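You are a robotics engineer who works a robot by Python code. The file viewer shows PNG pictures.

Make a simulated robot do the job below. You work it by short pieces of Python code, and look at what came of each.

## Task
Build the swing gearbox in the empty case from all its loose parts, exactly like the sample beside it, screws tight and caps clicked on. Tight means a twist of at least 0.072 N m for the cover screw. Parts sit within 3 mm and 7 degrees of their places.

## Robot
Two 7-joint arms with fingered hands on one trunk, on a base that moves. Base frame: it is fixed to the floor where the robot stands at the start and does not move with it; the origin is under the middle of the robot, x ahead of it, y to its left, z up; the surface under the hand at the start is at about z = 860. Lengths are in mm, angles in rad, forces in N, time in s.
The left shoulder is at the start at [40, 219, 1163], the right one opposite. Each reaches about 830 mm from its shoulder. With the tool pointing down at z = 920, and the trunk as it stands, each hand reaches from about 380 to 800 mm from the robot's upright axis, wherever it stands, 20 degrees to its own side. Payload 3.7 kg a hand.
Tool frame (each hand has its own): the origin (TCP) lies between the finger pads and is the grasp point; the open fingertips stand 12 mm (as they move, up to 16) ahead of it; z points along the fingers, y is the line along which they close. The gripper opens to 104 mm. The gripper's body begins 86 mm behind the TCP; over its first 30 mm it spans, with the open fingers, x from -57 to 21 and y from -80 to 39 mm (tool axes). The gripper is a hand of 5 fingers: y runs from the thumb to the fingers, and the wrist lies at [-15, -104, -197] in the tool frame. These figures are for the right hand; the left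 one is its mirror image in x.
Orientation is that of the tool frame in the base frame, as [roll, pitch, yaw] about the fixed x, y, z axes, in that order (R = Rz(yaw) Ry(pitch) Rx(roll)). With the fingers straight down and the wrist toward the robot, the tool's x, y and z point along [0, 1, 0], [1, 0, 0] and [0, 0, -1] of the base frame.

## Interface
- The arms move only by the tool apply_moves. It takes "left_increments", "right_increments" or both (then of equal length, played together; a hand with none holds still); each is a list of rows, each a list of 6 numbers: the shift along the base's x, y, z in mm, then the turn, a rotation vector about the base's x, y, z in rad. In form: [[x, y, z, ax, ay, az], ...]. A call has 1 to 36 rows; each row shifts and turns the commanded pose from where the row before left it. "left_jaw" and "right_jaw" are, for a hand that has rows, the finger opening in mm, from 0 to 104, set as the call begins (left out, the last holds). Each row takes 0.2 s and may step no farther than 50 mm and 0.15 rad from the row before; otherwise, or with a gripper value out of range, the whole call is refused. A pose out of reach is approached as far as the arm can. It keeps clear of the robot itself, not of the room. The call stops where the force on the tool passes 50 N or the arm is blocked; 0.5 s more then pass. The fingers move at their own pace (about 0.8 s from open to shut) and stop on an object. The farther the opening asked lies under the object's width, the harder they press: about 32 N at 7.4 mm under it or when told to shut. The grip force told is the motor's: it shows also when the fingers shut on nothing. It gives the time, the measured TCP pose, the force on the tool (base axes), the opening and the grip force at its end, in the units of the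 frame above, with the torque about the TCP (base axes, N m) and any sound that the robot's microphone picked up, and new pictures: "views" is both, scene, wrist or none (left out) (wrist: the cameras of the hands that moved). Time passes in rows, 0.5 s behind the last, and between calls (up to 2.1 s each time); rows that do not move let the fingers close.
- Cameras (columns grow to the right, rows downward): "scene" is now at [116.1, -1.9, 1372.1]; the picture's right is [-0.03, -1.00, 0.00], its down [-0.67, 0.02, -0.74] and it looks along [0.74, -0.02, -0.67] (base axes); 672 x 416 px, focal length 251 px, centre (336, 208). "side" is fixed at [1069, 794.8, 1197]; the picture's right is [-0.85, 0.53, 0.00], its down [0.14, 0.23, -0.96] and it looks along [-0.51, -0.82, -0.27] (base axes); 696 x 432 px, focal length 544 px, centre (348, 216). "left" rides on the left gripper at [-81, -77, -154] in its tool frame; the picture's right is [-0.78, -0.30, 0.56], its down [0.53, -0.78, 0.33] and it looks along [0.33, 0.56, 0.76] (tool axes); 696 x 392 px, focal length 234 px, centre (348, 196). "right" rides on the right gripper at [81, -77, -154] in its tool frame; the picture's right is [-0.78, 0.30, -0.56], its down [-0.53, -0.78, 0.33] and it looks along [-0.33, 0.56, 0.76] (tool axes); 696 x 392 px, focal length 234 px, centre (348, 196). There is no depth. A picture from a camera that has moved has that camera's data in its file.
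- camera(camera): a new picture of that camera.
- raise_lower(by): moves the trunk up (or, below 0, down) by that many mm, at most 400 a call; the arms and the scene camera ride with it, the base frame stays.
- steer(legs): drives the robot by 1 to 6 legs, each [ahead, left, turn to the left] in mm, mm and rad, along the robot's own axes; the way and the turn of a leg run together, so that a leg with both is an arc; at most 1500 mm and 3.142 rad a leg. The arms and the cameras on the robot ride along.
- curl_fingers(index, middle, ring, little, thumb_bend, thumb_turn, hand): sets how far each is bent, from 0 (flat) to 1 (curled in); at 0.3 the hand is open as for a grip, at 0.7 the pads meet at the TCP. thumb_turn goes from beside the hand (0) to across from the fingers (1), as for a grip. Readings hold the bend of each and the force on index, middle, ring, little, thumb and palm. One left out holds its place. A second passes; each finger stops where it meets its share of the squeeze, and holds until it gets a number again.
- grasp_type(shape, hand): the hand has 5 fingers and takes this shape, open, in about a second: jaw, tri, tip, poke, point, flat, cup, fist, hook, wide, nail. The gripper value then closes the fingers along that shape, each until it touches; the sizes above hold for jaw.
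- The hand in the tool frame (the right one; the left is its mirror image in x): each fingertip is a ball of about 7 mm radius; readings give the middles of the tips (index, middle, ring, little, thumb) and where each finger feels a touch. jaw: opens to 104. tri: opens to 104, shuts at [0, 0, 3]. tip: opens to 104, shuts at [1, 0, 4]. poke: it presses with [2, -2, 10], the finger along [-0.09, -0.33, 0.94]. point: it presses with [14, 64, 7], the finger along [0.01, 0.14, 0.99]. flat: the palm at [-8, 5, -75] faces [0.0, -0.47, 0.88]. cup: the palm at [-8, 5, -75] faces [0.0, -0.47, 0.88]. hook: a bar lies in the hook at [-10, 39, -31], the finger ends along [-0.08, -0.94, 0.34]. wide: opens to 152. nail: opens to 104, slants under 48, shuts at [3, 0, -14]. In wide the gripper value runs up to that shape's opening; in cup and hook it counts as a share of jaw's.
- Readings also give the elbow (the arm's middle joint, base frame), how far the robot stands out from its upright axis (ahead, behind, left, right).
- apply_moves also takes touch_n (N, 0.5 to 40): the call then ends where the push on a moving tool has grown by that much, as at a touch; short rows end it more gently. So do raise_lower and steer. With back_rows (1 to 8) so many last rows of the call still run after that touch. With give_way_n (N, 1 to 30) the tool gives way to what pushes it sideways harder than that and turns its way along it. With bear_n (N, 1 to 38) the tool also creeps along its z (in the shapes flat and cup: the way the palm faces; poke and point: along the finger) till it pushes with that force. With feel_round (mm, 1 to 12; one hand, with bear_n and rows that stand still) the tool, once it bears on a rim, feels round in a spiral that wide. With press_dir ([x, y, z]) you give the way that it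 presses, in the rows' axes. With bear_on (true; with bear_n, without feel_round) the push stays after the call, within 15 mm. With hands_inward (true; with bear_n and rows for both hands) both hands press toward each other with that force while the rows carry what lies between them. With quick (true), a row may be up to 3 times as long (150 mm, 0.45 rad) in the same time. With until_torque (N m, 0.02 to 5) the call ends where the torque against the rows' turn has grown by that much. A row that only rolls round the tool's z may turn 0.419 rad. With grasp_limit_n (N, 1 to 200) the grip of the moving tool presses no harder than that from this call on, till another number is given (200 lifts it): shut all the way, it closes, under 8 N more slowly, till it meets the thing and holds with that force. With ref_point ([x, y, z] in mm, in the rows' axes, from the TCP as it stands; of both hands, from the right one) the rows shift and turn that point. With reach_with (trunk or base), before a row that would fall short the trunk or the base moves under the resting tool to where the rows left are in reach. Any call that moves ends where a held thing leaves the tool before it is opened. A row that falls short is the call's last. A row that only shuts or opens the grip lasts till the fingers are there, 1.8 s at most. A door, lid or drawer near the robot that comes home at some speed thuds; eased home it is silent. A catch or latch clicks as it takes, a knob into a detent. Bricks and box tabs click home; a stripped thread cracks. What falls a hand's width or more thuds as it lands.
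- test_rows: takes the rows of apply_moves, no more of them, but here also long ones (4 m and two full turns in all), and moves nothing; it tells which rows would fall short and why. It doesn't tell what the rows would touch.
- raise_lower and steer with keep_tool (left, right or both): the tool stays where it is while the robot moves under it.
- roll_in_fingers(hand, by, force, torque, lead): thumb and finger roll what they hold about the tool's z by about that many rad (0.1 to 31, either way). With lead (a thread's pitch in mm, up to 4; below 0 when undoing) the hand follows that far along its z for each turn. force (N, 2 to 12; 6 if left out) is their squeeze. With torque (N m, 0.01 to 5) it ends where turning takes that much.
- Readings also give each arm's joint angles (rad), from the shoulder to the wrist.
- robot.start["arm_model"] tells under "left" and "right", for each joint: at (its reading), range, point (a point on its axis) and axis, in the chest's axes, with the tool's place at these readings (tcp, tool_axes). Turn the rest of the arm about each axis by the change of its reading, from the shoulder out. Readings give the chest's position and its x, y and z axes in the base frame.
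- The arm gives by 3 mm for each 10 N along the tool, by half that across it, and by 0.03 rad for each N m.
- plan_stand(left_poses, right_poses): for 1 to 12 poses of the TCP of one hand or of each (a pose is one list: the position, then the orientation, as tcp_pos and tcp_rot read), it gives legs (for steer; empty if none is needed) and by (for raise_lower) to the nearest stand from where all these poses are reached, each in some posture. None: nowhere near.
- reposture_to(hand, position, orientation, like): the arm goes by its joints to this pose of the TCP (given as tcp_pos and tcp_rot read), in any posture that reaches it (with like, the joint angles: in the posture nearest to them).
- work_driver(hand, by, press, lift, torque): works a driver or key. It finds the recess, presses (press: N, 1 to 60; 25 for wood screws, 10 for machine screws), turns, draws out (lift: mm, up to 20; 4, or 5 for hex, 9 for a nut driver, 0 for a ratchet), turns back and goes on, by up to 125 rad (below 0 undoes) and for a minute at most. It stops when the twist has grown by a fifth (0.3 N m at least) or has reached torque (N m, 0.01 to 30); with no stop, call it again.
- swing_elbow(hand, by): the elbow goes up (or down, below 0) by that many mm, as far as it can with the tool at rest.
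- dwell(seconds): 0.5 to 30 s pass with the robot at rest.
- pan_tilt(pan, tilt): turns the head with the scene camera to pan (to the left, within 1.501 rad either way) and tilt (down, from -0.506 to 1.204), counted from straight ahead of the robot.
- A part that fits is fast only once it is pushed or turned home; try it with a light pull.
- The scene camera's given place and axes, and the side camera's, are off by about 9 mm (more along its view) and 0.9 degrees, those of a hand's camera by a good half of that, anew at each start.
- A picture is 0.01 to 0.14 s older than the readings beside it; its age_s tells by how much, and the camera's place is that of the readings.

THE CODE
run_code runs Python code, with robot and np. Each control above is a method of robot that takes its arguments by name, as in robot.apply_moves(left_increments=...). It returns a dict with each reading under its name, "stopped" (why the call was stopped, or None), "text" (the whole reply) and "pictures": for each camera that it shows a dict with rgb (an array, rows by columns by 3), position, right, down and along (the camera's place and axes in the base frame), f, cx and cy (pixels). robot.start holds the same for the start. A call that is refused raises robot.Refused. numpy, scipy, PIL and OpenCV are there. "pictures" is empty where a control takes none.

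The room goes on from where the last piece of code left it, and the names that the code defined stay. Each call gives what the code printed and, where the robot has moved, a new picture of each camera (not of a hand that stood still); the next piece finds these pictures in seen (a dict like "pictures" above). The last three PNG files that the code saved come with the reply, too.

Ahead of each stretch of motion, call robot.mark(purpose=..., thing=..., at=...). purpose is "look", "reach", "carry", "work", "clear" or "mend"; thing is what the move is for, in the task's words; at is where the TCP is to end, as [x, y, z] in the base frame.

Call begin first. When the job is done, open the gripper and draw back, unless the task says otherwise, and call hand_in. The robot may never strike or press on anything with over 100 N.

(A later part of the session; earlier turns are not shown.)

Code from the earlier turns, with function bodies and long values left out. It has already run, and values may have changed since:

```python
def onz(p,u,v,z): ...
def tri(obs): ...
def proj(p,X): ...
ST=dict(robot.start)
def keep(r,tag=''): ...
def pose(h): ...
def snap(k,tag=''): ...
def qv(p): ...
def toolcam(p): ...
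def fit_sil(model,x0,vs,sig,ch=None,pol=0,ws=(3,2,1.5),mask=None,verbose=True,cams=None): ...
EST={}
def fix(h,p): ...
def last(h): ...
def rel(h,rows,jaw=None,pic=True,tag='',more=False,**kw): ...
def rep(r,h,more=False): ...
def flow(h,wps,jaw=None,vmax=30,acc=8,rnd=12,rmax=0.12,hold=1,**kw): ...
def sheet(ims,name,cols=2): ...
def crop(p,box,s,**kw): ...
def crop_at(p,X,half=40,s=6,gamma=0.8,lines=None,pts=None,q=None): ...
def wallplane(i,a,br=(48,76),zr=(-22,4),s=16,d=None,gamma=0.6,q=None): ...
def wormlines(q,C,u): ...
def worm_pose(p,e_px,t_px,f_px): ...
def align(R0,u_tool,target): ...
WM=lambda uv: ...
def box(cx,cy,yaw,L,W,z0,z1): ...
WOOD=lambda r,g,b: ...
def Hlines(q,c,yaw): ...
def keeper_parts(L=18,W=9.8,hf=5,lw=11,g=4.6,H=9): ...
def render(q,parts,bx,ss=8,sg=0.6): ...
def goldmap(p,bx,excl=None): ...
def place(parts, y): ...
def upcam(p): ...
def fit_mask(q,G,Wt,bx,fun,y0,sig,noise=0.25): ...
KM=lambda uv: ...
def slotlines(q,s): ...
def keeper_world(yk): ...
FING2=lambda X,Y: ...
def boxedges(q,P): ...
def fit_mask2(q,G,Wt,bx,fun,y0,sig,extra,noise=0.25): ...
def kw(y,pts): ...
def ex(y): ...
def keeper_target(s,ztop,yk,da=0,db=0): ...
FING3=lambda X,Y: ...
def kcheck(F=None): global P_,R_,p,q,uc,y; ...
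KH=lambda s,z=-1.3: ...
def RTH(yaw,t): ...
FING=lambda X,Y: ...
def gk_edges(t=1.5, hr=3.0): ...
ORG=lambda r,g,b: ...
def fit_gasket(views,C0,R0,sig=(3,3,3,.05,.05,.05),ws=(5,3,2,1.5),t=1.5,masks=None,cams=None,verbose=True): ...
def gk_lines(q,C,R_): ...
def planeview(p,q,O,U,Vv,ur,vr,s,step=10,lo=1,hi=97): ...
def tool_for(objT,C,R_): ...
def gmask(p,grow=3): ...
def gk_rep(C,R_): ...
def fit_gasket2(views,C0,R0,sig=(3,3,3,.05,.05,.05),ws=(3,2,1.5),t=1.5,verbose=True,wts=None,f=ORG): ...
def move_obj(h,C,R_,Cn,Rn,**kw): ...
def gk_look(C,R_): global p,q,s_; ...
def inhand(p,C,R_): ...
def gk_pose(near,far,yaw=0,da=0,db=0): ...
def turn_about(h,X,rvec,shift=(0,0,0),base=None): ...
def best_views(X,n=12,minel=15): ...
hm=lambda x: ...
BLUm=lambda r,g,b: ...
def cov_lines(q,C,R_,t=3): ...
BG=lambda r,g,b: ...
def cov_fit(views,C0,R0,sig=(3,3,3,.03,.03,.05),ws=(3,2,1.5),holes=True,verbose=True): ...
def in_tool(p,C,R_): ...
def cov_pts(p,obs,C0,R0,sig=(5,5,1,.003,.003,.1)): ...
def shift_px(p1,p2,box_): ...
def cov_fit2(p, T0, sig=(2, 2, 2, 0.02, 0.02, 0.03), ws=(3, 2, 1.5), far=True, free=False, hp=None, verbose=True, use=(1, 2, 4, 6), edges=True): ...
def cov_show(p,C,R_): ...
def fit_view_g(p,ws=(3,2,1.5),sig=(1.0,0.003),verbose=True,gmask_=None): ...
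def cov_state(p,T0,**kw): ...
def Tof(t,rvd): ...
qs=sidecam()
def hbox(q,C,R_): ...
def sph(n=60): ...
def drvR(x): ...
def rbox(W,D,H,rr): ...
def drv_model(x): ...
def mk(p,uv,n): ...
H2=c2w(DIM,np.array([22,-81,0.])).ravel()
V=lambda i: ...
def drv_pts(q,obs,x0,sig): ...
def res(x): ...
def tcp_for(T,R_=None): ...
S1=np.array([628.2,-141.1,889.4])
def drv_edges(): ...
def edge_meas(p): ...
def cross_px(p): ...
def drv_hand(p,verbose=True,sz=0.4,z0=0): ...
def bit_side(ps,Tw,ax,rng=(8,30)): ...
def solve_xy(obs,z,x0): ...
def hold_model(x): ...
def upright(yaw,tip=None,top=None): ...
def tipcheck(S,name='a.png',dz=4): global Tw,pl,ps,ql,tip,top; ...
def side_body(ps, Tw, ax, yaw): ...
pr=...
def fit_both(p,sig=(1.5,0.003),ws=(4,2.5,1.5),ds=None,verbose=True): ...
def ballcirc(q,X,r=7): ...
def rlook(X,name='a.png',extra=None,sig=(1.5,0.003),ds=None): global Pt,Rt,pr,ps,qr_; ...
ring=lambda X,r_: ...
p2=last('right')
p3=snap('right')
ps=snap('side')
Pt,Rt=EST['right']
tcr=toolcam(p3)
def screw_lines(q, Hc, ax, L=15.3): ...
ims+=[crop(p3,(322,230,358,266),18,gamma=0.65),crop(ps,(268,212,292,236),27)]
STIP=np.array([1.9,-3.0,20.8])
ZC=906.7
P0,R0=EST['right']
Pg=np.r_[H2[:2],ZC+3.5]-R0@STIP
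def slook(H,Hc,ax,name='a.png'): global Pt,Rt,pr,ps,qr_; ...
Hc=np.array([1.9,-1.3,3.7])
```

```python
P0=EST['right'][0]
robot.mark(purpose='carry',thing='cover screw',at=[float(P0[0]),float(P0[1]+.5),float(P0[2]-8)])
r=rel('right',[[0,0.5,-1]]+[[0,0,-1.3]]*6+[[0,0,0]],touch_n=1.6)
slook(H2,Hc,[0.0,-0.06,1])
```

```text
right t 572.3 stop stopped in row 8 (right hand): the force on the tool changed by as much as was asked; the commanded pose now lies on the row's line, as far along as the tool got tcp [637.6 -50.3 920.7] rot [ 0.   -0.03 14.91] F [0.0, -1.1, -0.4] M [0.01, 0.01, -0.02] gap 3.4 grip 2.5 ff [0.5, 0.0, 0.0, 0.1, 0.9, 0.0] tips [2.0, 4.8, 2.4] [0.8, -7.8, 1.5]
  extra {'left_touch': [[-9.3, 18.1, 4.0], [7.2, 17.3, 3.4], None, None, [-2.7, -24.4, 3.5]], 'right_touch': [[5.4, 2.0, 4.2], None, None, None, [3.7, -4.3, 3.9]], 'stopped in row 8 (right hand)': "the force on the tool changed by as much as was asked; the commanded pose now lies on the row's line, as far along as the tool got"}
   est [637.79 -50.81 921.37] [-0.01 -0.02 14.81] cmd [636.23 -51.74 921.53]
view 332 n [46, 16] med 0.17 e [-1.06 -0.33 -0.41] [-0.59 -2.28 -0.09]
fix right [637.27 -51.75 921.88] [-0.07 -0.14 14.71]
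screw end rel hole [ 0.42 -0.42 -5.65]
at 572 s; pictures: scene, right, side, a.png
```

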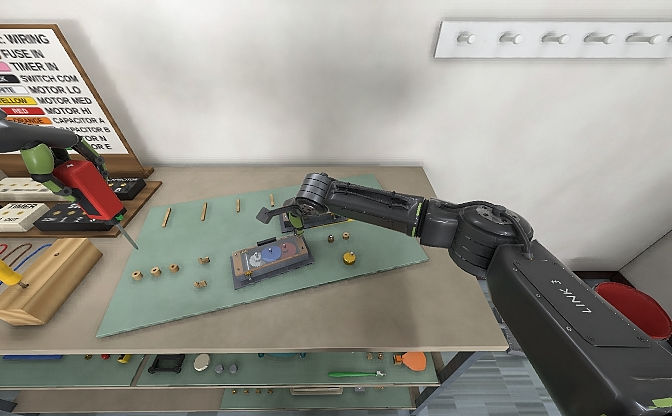

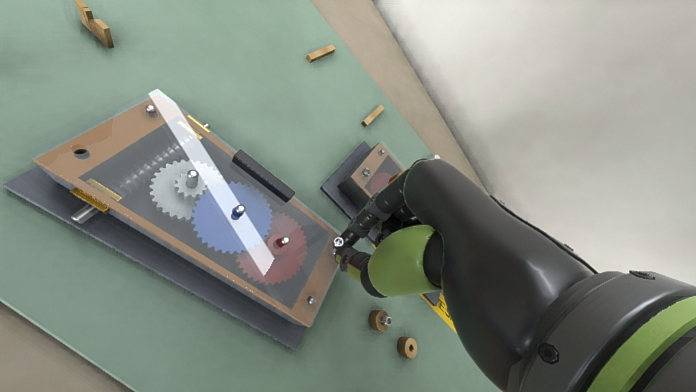

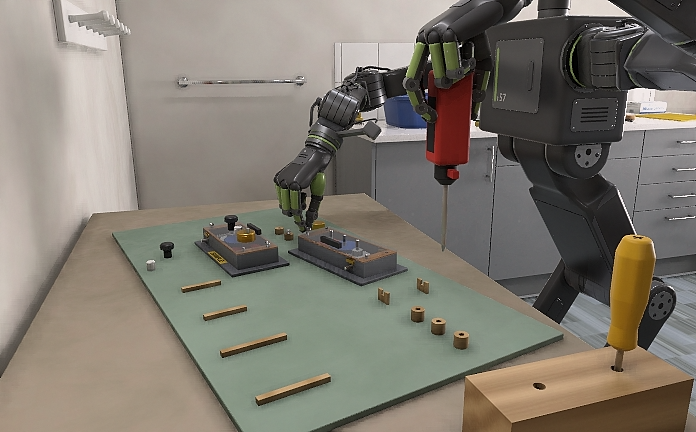

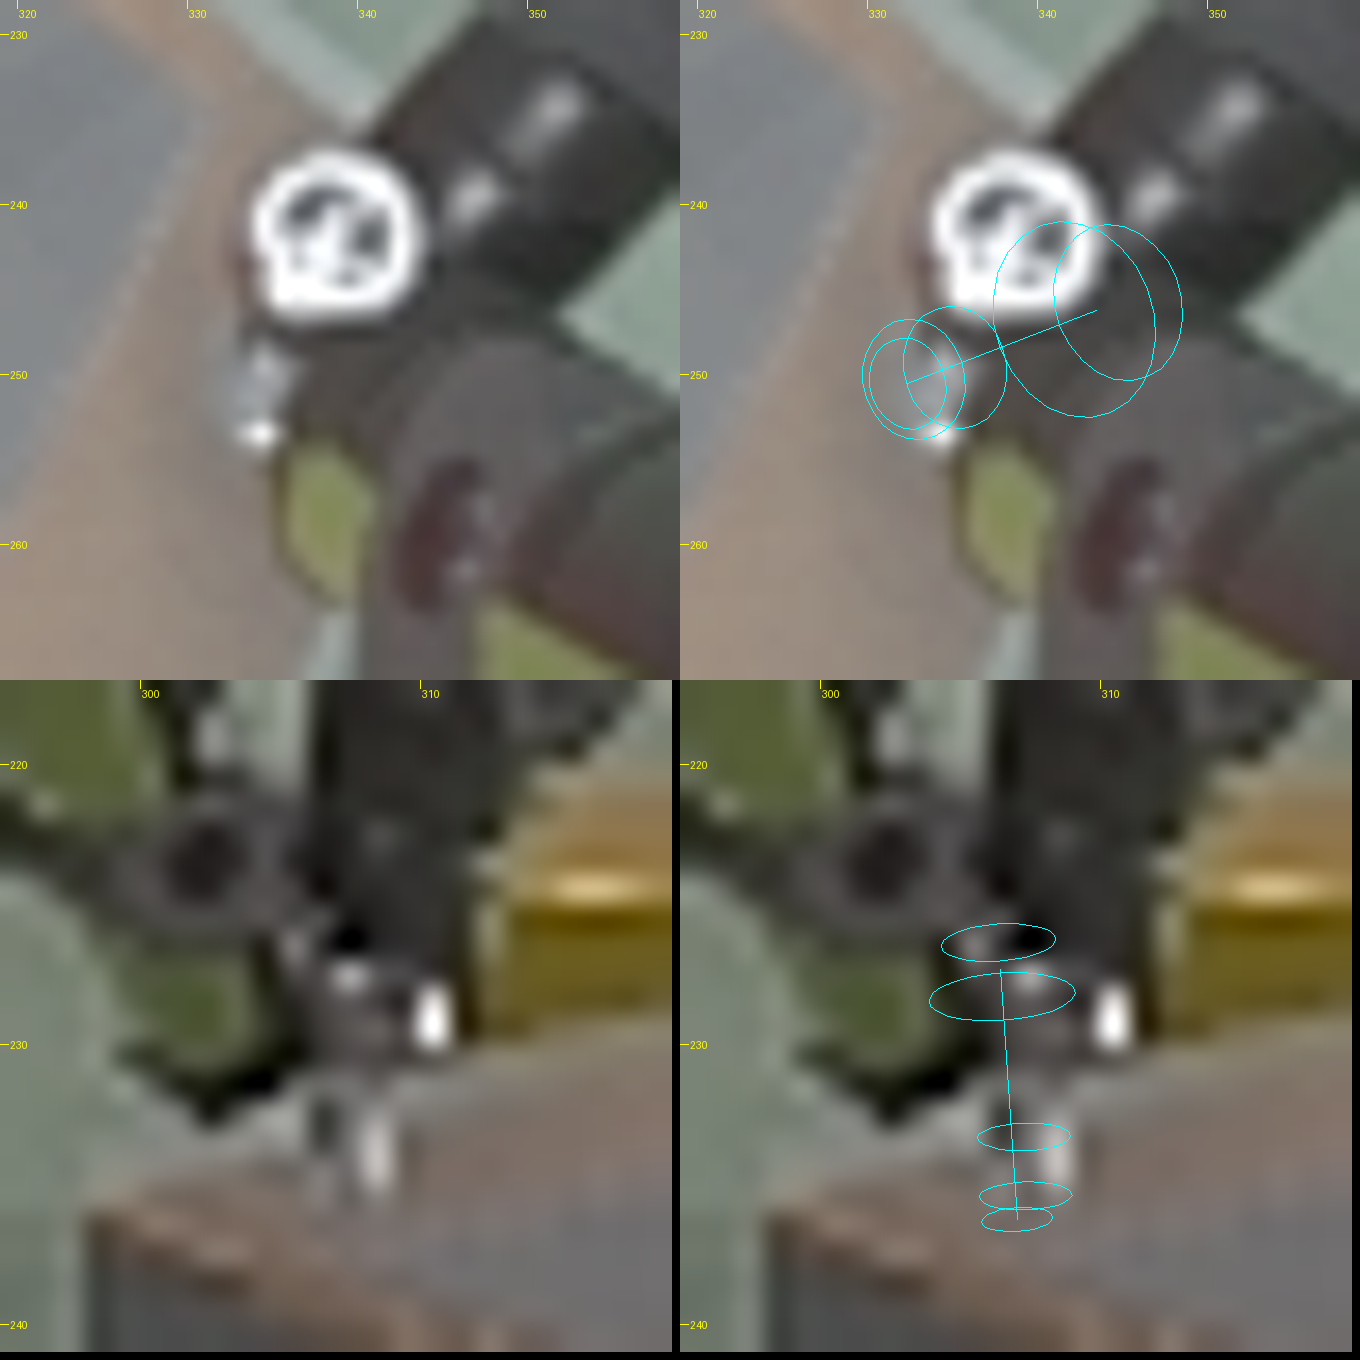

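```python
pr2=snap('right'); ps2=snap('side'); pl=snap('left'); pc=snap('scene'); print(shift_px(pr,pr2,(330,234,346,250)))
for z in (917,919,921): X_=onz(qr_,338.8,241.8,z); print(z,(X_-np.r_[H2[:2],ZC]).round(1),proj(qs,X_).round(1), (Rt.T@(X_-Pt)).round(1))
fit_both(pl)
sheet([crop_at(pr2,np.r_[H2[:2],ZC+7],24,14,gamma=0.6),crop_at(ps2,np.r_[H2[:2],ZC+7],14,24,q=qs,gamma=0.6),crop_at(pl,np.r_[H2[:2],ZC+7],20,17,gamma=0.6),crop_at(pc,np.r_[H2[:2],ZC+7],16,21,gamma=0.6)],'a.png',2)
```

```text
[-0.03 -0.02]
917 [ 1.9  4.9 10.3] [[307.5 228.7]] [6.7 0.5 4.9]
919 [ 0.7  5.6 12.3] [[308.2 227.6]] [ 7.7 -0.4  2.9]
921 [-0.4  6.3 14.3] [[309.  226.6]] [ 8.6 -1.4  0.9]
view 336 n [90, 54] med 0.36 e [0.57 1.19 2.42] [-3.38 -1.35  2.59]
at 572 s; pictures: a.png
```

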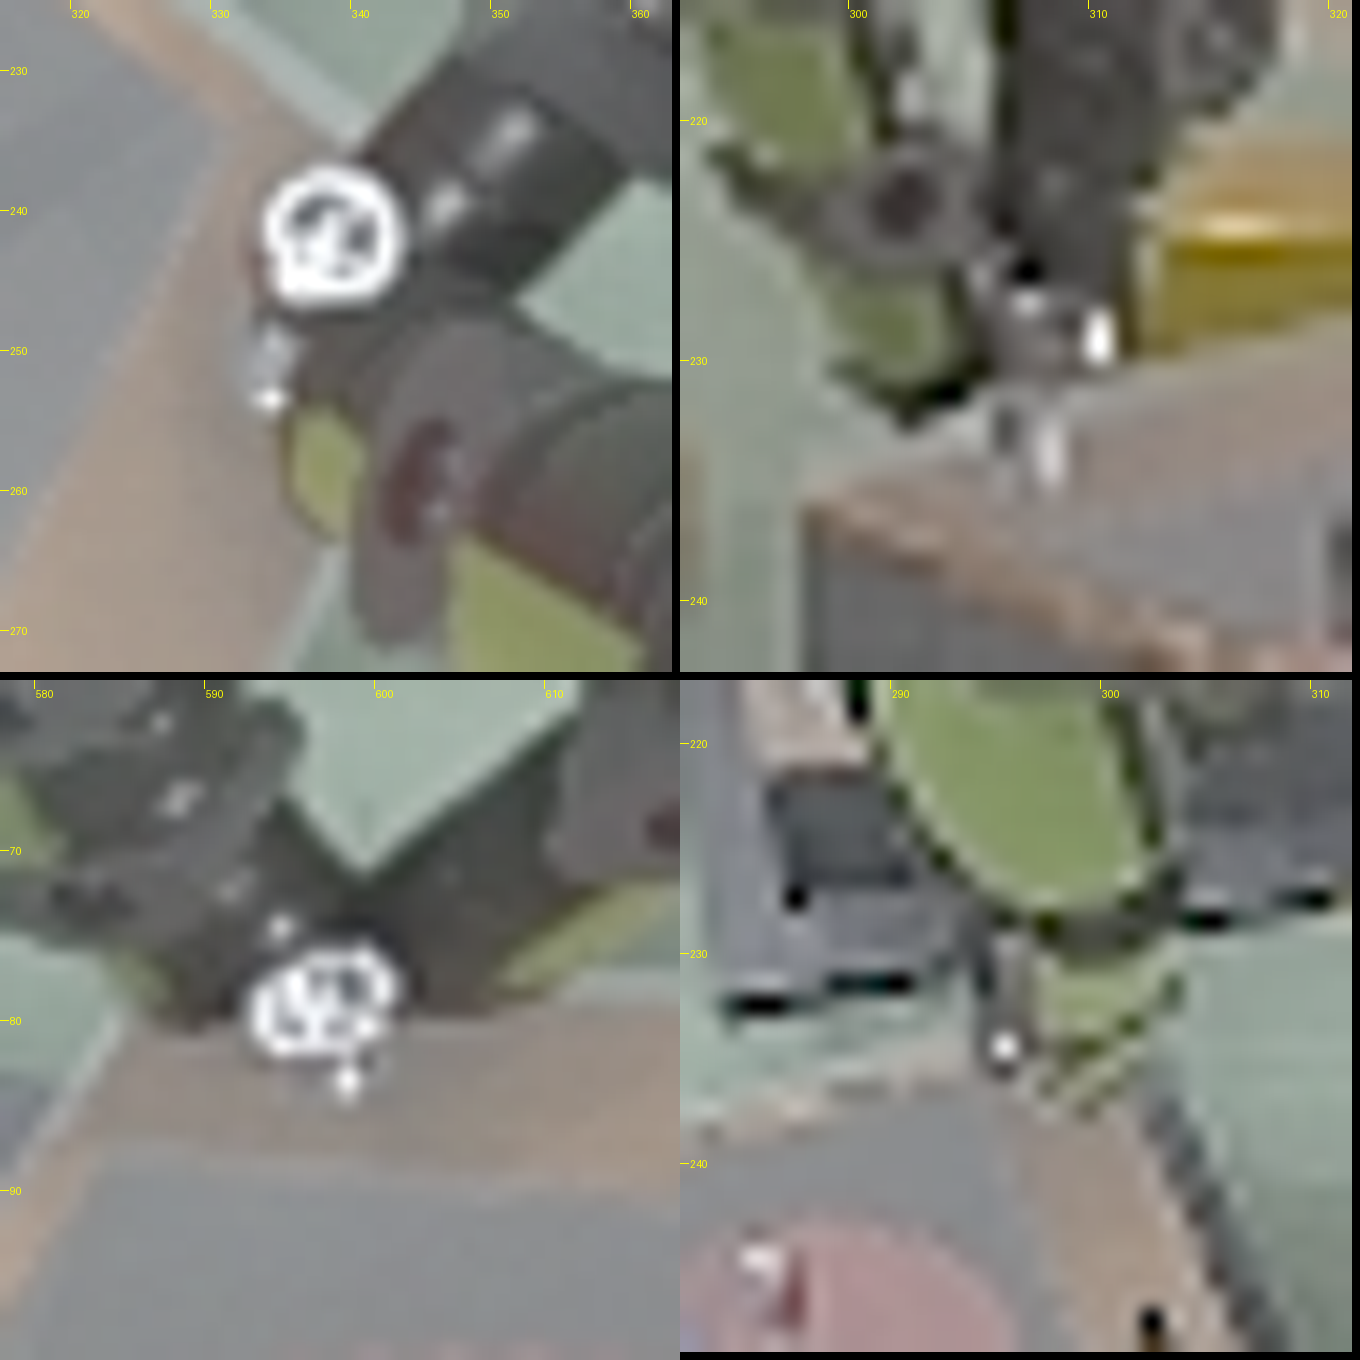

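```python
P0=EST['right'][0]
robot.mark(purpose='mend',thing='cover screw',at=[float(v) for v in P0])
r=rel('right',[[0,0,0]]*2,jaw=18)
X0=np.r_[H2[:2],ZC+10]
def look3(X,name='a.png'):
    global pr,ps,pl,qr_,Pt,Rt
    pr=snap('right'); ps=snap('side'); pl=snap('left'); qr_=fit_both(pr); fit_both(pl,verbose=False); fix('right',pr); Pt,Rt=EST['right']
    ax_=np.array([np.r_[X[:2],ZC],np.r_[X[:2],ZC+13.5]])
    sheet([crop_at(pr,X,24,13,gamma=0.65,pts=proj(qr_,ax_)),crop_at(ps,X,14,22,q=qs,gamma=0.65,pts=proj(qs,ax_)),crop_at(pl,X,18,17,gamma=0.65,pts=proj(qv(pl),ax_))],name,3)
look3(X0)
```

```text
right t 573.7 stop None tcp [637.4 -50.1 920.7] rot [ 0.   -0.03 14.91] F [0.4, -0.4, 0.6] M [0.0, 0.03, -0.01] gap 18.0 grip 0.0 ff [0.0, 0.1, 0.0, 0.1, 0.0, 0.0] tips [0.5, 16.4, 3.9] [-0.1, -17.2, 2.6]
  extra {'left_mean force': [-0.28, -0.24, -3.0], 'left_touch': [[-9.5, 17.3, 4.5], [6.7, 16.9, 4.3], None, None, [-2.0, -23.2, 2.8]], 'right_mean force': [0.01, -0.25, 0.04]}
   est [637.48 -51.06 921.61] [-0.03 -0.07 14.77] cmd [637.27 -51.75 921.88]
view 339 n [46, 15] med 0.13 e [-0.96 -0.46 -0.45] [ 0.01 -2.1   0.16]
fix right [637.21 -51.52 921.9 ] [-0.02 -0.15 14.73]
at 574 s; pictures: scene, right, side, a.png
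```

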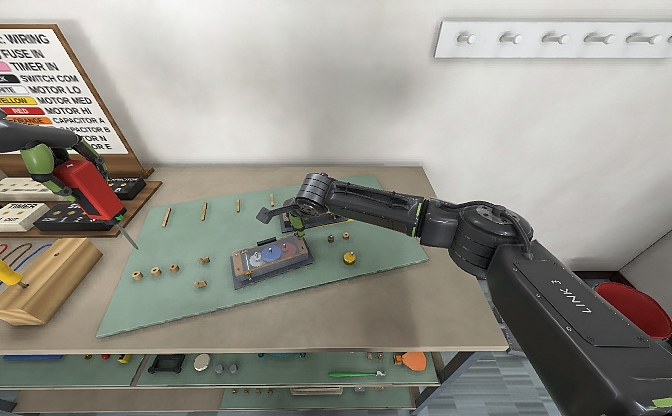

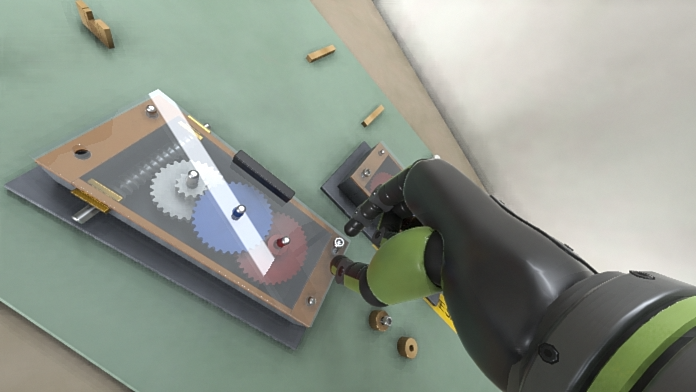

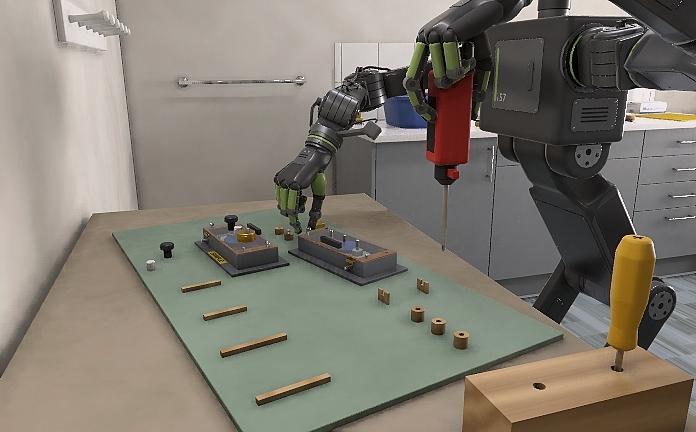

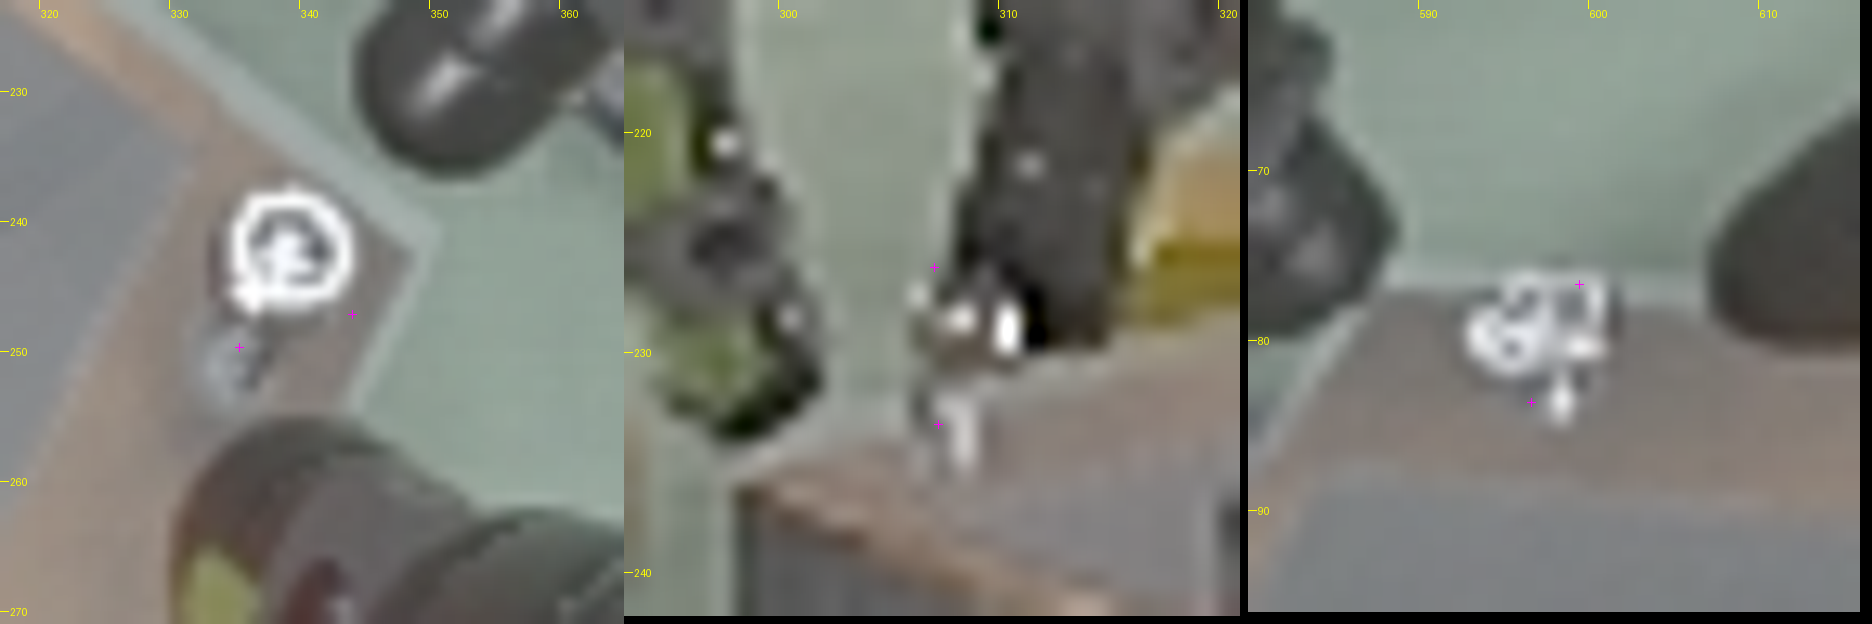

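```python
Xh,e=tri([(qr_,339.3,242.2),(qs,308,227.6),(qv(pl),597.3,78.7)]); print(Xh-np.r_[H2[:2],ZC],e)
Xh=onz(qr_,339.3,242.2,Xh[2]); print(Xh-np.r_[H2[:2],ZC])
axs=Xh-np.r_[H2[:2],ZC-2.5]; axs/=np.linalg.norm(axs); G=Xh-1.85*axs; print(np.degrees(np.arccos(axs[2])),G-np.r_[H2[:2],ZC])
PC=np.array([-0.35,-1.0,3.6]); P0,R0=EST['right']; d=G-R0@PC-P0; print(d)
robot.mark(purpose='mend',thing='cover screw',at=[float(v) for v in P0+d])
r=rel('right',[d*0.45,d*0.45,[0,0,0]])
rlook(G,extra=[ring(Xh,3.7)])
```

```text
[ 0.6   4.47 12.66] [[0.9, 0.8], [0.0, -0.3], [-0.9, 1.0]]
[ 0.55  5.45 12.66]
19.85848674249821 [ 0.49  4.82 10.92]
[-1.69  6.83 -0.67]
right t 574.5 stop None tcp [634.8 -42.8 921.2] rot [ 0.06 -0.03 14.68] F [0.3, -0.7, -0.3] M [-0.01, 0.0, 0.0] gap 18.2 grip 0.1 ff [0.0, 0.0, 0.1, 0.0, 0.1, 0.0] tips [0.5, 16.4, 3.9] [-0.1, -17.2, 2.6]
  extra {'left_touch': [[-9.1, 18.3, 3.4], [6.5, 17.3, 4.1], None, None, [-1.8, -23.7, 3.2]]}
   est [635.32 -44.43 920.99] [ 0.   -0.08 14.73] cmd [635.7  -45.37 921.29]
view 342 n [46, 0] med 0.22 e [-0.92  0.4  -0.25] [ 0.11 -2.11 -1.9 ]
fix right [634.63 -44.56 920.33] [-0.03 -0.16 14.68]
balls rel [15.7  5.4 -1.1] [-16.6  -3.7   0.1] mid [-0.46  0.82 -0.54] pc [-0.9   0.13 -0.89]
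at 575 s; pictures: scene, right, side, a.png
```

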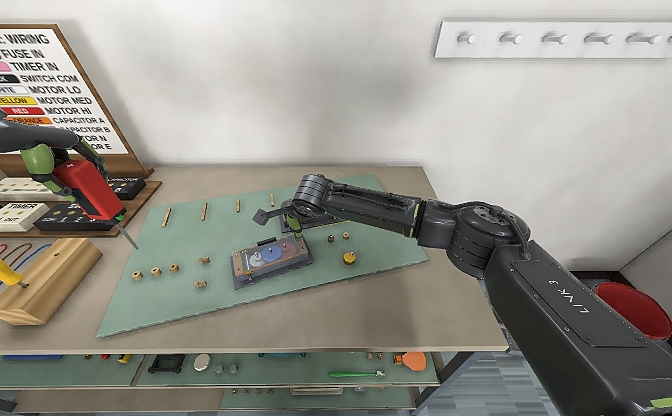

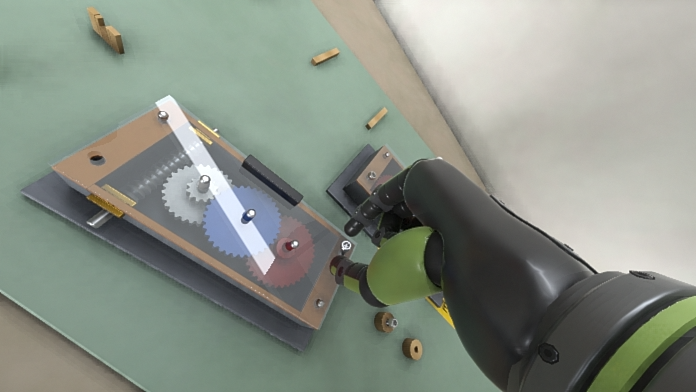

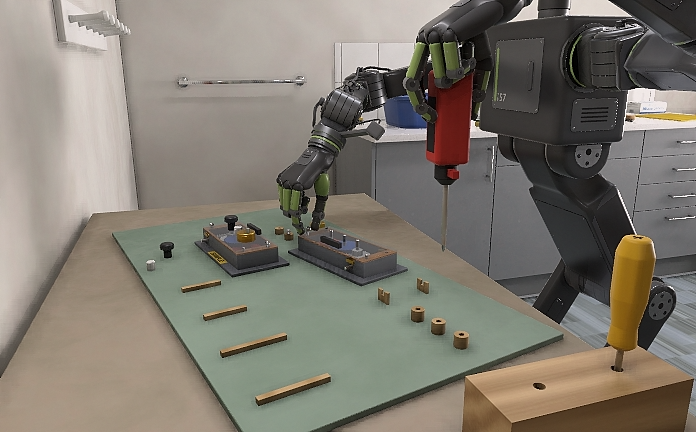

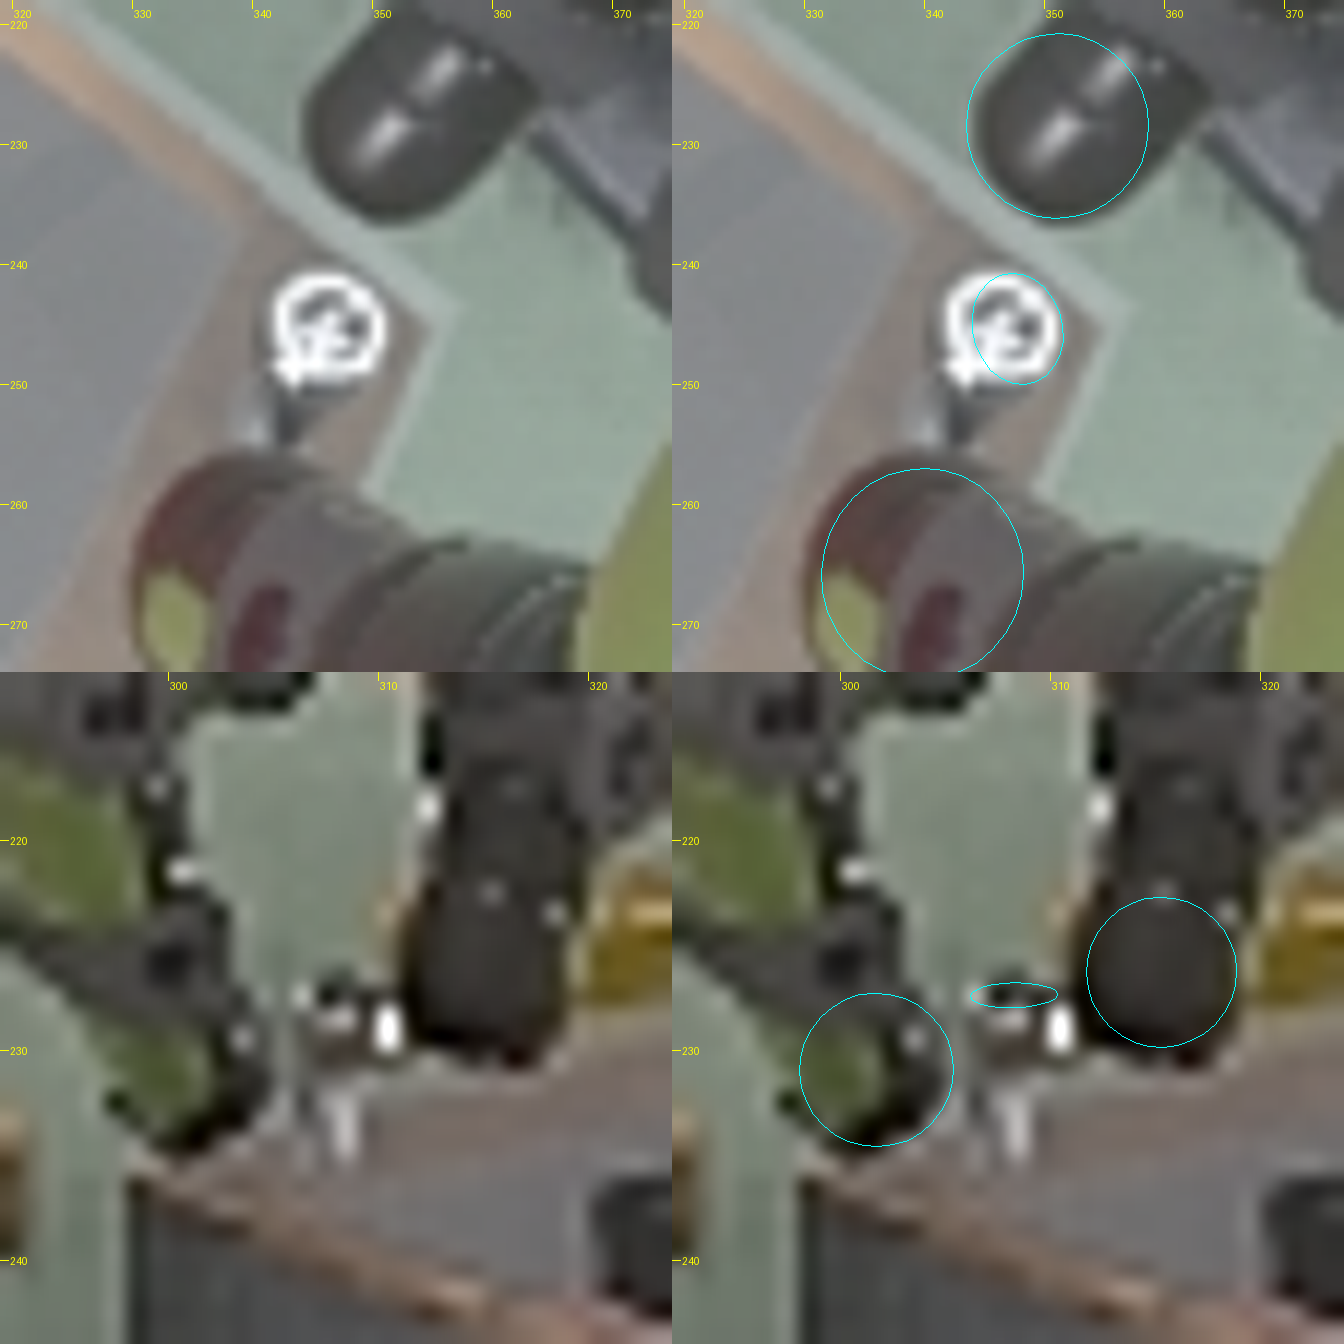

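```python
P0=EST['right'][0]
robot.mark(purpose='mend',thing='cover screw',at=[float(P0[0]+.2),float(P0[1]-4.6),float(P0[2]+1)])
r=rel('right',[[0,0,0]]*3,jaw=0,grasp_limit_n=6,pic=False)
r=rel('right',[[0.1,-1.5,0.4],[0.1,-1.6,0.3],[0,-1.3,0.1],[0,0,0]])
look3(X0)
print('balls mid rel axis',(Pt+Rt@np.array(ST['right_fingertips'])[[0,4]].mean(0)-np.r_[H2[:2],ZC]).round(2))
```

```text
right t 576.2 stop None tcp [634.8 -42.8 921.3] rot [ 0.06 -0.03 14.68] F [-0.3, -0.6, 0.3] M [0.02, -0.01, -0.03] gap 0.4 grip 6.3 ff [5.5, 0.1, 0.0, 0.1, 5.5, 0.0] tips [1.3, 6.8, 5.5] [-0.2, -9.2, 3.4]
  extra {'left_mean force': [-0.01, 0.1, -3.06], 'left_touch': [[-8.9, 18.4, 4.4], [6.8, 17.4, 3.6], None, None, [-0.6, -23.8, 2.9]], 'right_mean force': [-0.1, -0.02, 0.1], 'right_touch': [[1.9, 4.1, 3.9], None, None, None, [-0.2, -4.4, 4.3]]}
   est [634.71 -43.68 920.82] [ 0.02 -0.09 14.68] cmd [634.63 -44.56 920.33]
right t 577.2 stop None tcp [636.3 -47.7 921.8] rot [ 0.05  0.04 14.74] F [0.4, -0.6, 0.2] M [-0.01, 0.0, -0.04] gap 1.7 grip 5.7 ff [5.6, 0.0, 0.0, 0.0, 5.3, 0.1] tips [1.3, 6.8, 5.5] [-0.1, -9.0, 2.4]
  extra {'left_touch': [[-8.6, 17.9, 4.9], [7.9, 17.9, 4.0], None, None, [-0.4, -24.3, 2.9]], 'right_touch': [[1.5, 4.4, 3.9], None, None, None, [1.5, -4.3, 2.7]]}
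   est [635.35 -48.6  921.39] [ 0.01 -0.03 14.7 ] cmd [634.91 -48.08 921.62]
view 345 n [46, 9] med 0.21 e [-0.45  0.42  0.86] [ 2.03 -3.56  0.4 ]
fix right [635.11 -49.42 921.73] [ 0.05 -0.23 14.73]
balls mid rel axis [-0.26  0.99 11.07]
at 577 s; pictures: scene, right, side, a.png
```

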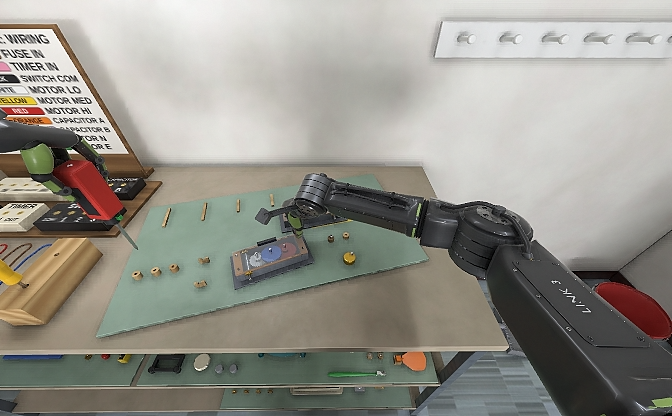

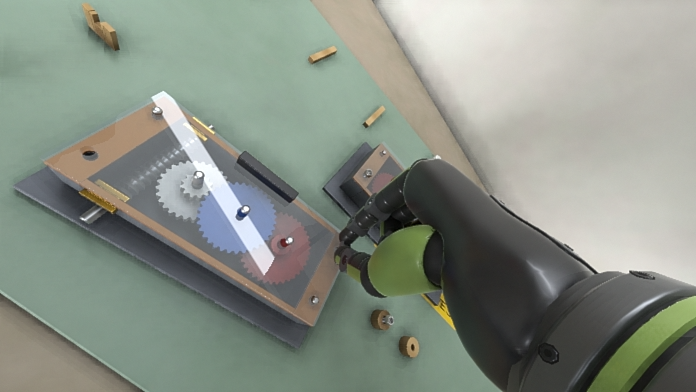

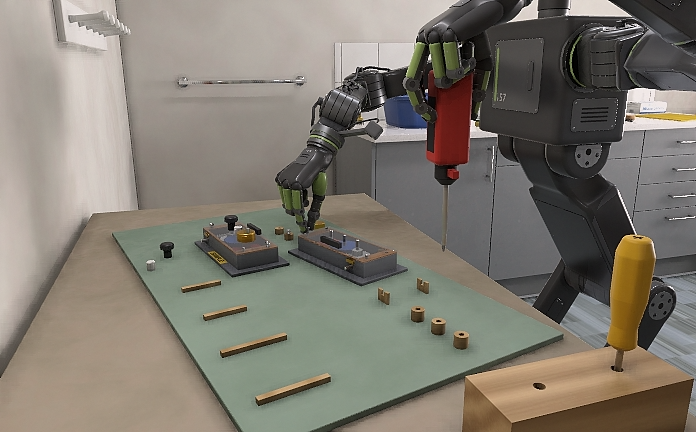

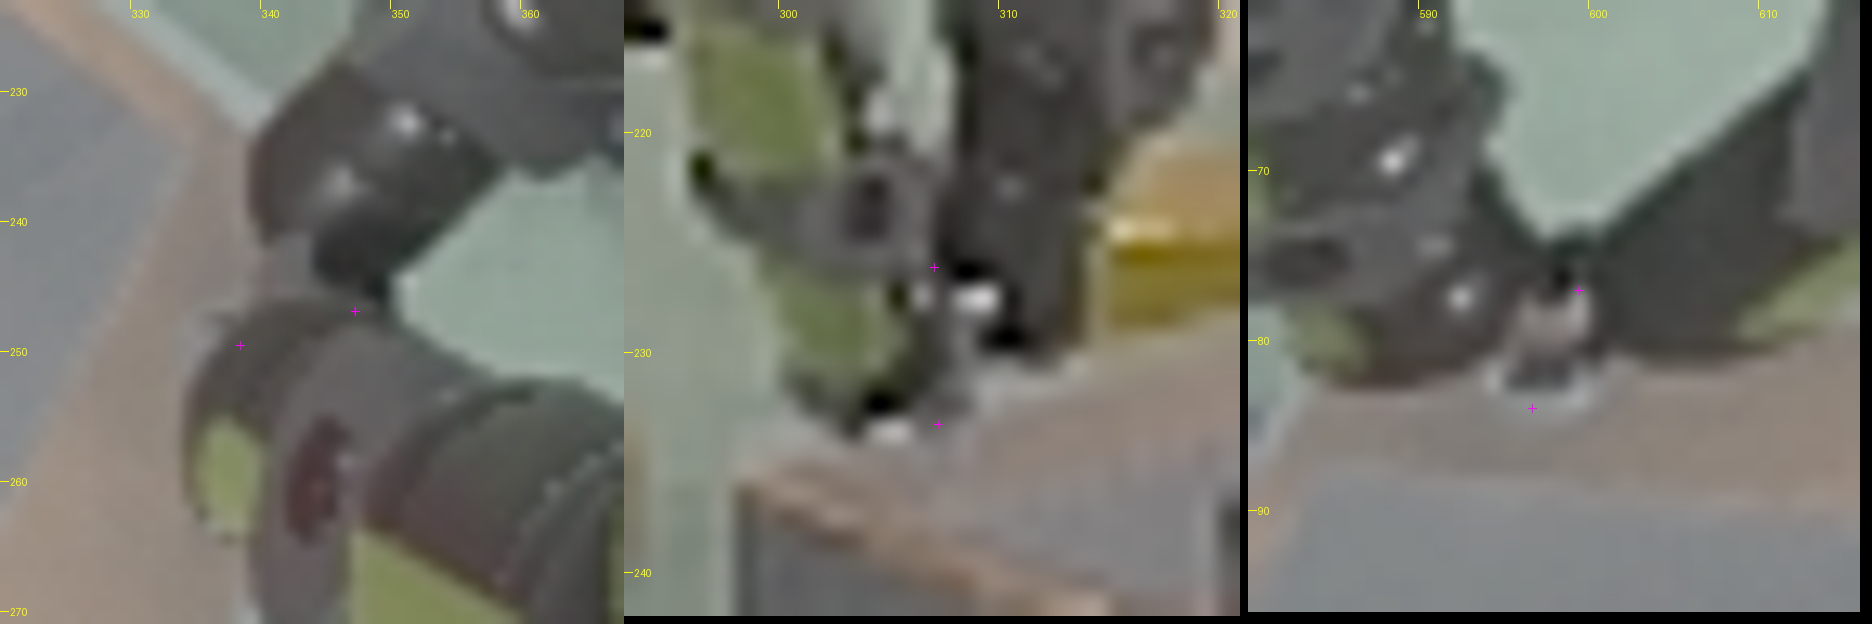

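```python
P0=EST['right'][0]
robot.mark(purpose='work',thing='cover screw',at=[float(P0[0]-.2),float(P0[1]-1.4),float(P0[2]-1.5)])
r=rel('right',[[-0.2,-1.4,-0.3]],pic=False)
r=keep(robot.roll_in_fingers(hand='right',by=9.4,lead=0.8,force=5)); rep(r,'right'); print(r['text'][-300:])
EST['right']=pose('right'); look3(X0)
print('balls mid rel axis',(Pt+Rt@np.array(ST['right_fingertips'])[[0,4]].mean(0)-np.r_[H2[:2],ZC]).round(2))
```

```text
right t 577.7 stop None tcp [636.1 -49.8 920.2] rot [ 0.05  0.04 14.74] F [0.7, 0.1, 0.3] M [0.0, -0.04, 0.03] gap 1.7 grip 6.3 ff [5.7, 0.1, 0.0, 0.0, 5.3, 0.0] tips [1.3, 6.8, 5.5] [-0.1, -9.0, 2.4]
  extra {'left_touch': [[-8.9, 17.7, 4.2], [7.3, 18.3, 3.2], None, None, [-1.7, -23.9, 3.0]], 'right_touch': [[2.7, 4.3, 4.0], None, None, None, [0.7, -5.2, 2.5]]}
   est [635.51 -50.31 920.81] [ 0.05 -0.09 14.73] cmd [634.91 -50.82 921.43]
right t 590.5 stop it turns too hard, or the strokes slip, at about 0.01 N m tcp [635.8 -48.7 923.5] rot [ 0.04  0.16 14.74] F [-0.1, 0.3, 0.1] M [-0.03, -0.02, -0.02] gap 2.7 grip 0.1 ff [0.0, 0.0, 0.0, 0.0, 0.1, 0.0] tips [0.5, 8.8, 5.1] [1.0, -13.3, 2.9]
  extra {'left_touch': [[-8.6, 18.1, 4.8], [7.0, 17.3, 4.7], None, None, [-1.4, -23.9, 2.7]], 'fingers rolled': 1.361, 'strokes': 6}

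stands out: [631.0, 308.0, 589.0, 297.0]
chest position: [56.8, 1.1, 1209.7]
chest axes: [[0.9733, -0.2296, -0.0032], [0.2296, 0.9733, -0.0026], [0.0037, 0.0018, 1.0]]
head pan, tilt: [-0.031, 0.733]
fingers rolled: 1.361
strokes: 6
stopped: it turns too hard, or the strokes slip, at about 0.01 N m
view 348 n [45, 15] med 0.14 e [-0.37 -1.7   1.29] [ 0.37 -3.24 -1.37]
fix right [635.01 -51.19 924.13] [-0.1  -0.09 14.68]
balls mid rel axis [-1.52 -0.94 13.43]
at 591 s; pictures: scene, right, side, a.png
```

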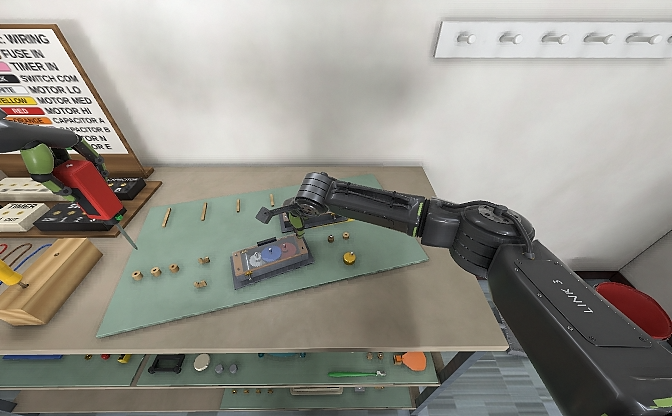

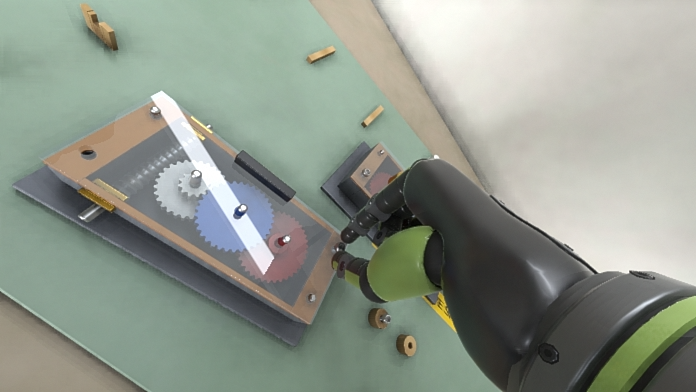

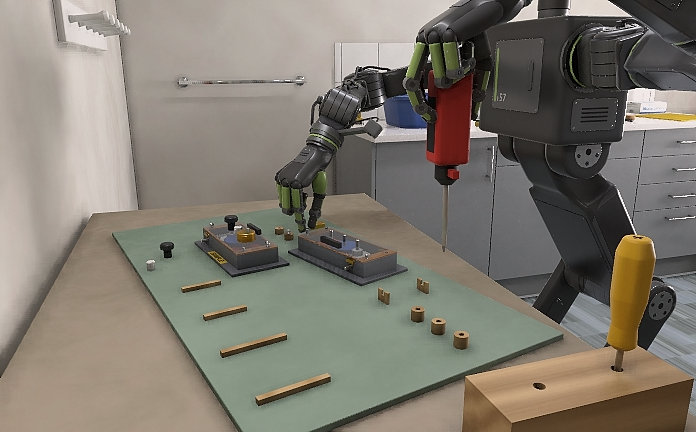

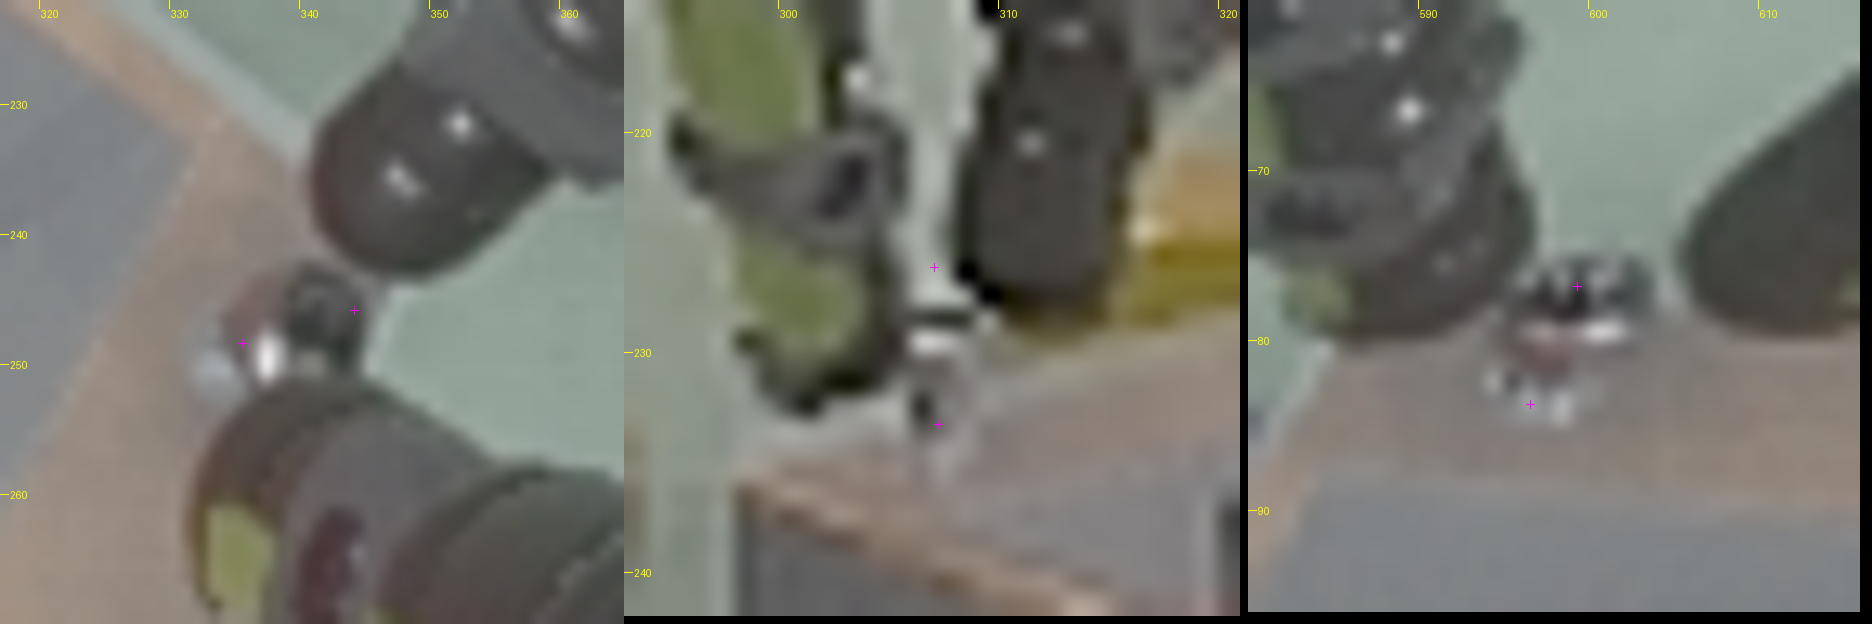

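```python
P0,R0=EST['right']; G1=np.array([628.6,-141.3,887.5]); Pg=G1-R0@PC
robot.mark(purpose='reach',thing='cover screw',at=[float(v) for v in Pg])
r=flow('right',[(P0+[0,0,14],None),(np.r_[Pg[0],Pg[1]+18,938],None),(np.r_[Pg[:2],918],None),(Pg+[0,0,12],None)],jaw=18,vmax=22,acc=5,rnd=8,hold=2,tag='over screw 1')
rlook(G1,extra=[ring(G1+[0,0,1.9],3.7)])
fit_sil(hold_model,[S1[0],S1[1],9.0],[pr],[2,2,.1],ch=WOOD,pol=-1)
pl=snap('left'); fit_both(pl,verbose=False); X=np.r_[H2[:2],ZC+6]
ax_=np.array([np.r_[X[:2],ZC],np.r_[X[:2],ZC+9.5]])
sheet([crop_at(pr,X,18,17,gamma=0.65,pts=proj(qr_,ax_)),crop_at(ps,X,12,25,q=qs,gamma=0.65,pts=proj(qs,ax_)),crop_at(pl,X,14,22,gamma=0.65,pts=proj(qv(pl),ax_))],'b.png',3)
```

```text
rows 12
right t 593.1 stop None tcp [ 630.4 -139.8  903.7] rot [ 0.05  0.04 14.74] F [0.4, -0.4, 0.1] M [-0.01, -0.03, 0.01] gap 18.1 grip 0.0 ff [0.0, 0.0, 0.0, 0.0, 0.1, 0.0] tips [-0.1, 16.9, 4.0] [-0.4, -17.1, 2.9]
  extra {'left_mean force': [0.02, 0.0, -3.58], 'left_touch': [[-8.1, 17.9, 3.9], [7.1, 17.5, 4.4], None, None, [-0.7, -24.0, 2.6]], 'right_mean force': [0.1, 0.15, -0.01]}
   est [ 629.94 -140.39  903.2 ] [-0.03 -0.01 14.74] cmd [ 629.47 -140.7   903.1 ]
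view 351 n [48, 26] med 0.26 e [-0.22 -0.07  0.55] [ 2.54 -0.37 -2.22]
fix right [ 629.81 -140.45  903.26] [ 0.13  0.02 14.69]
balls rel [17.6  5.  11.8] [-15.2  -3.9  12.9] mid [ 1.17  0.59 12.31] pc [ 0.33  0.27 12.16]
[ 628.31 -141.08    8.95] n 44 med px 0.16
at 593 s; pictures: scene, right, side, a.png, b.png
```

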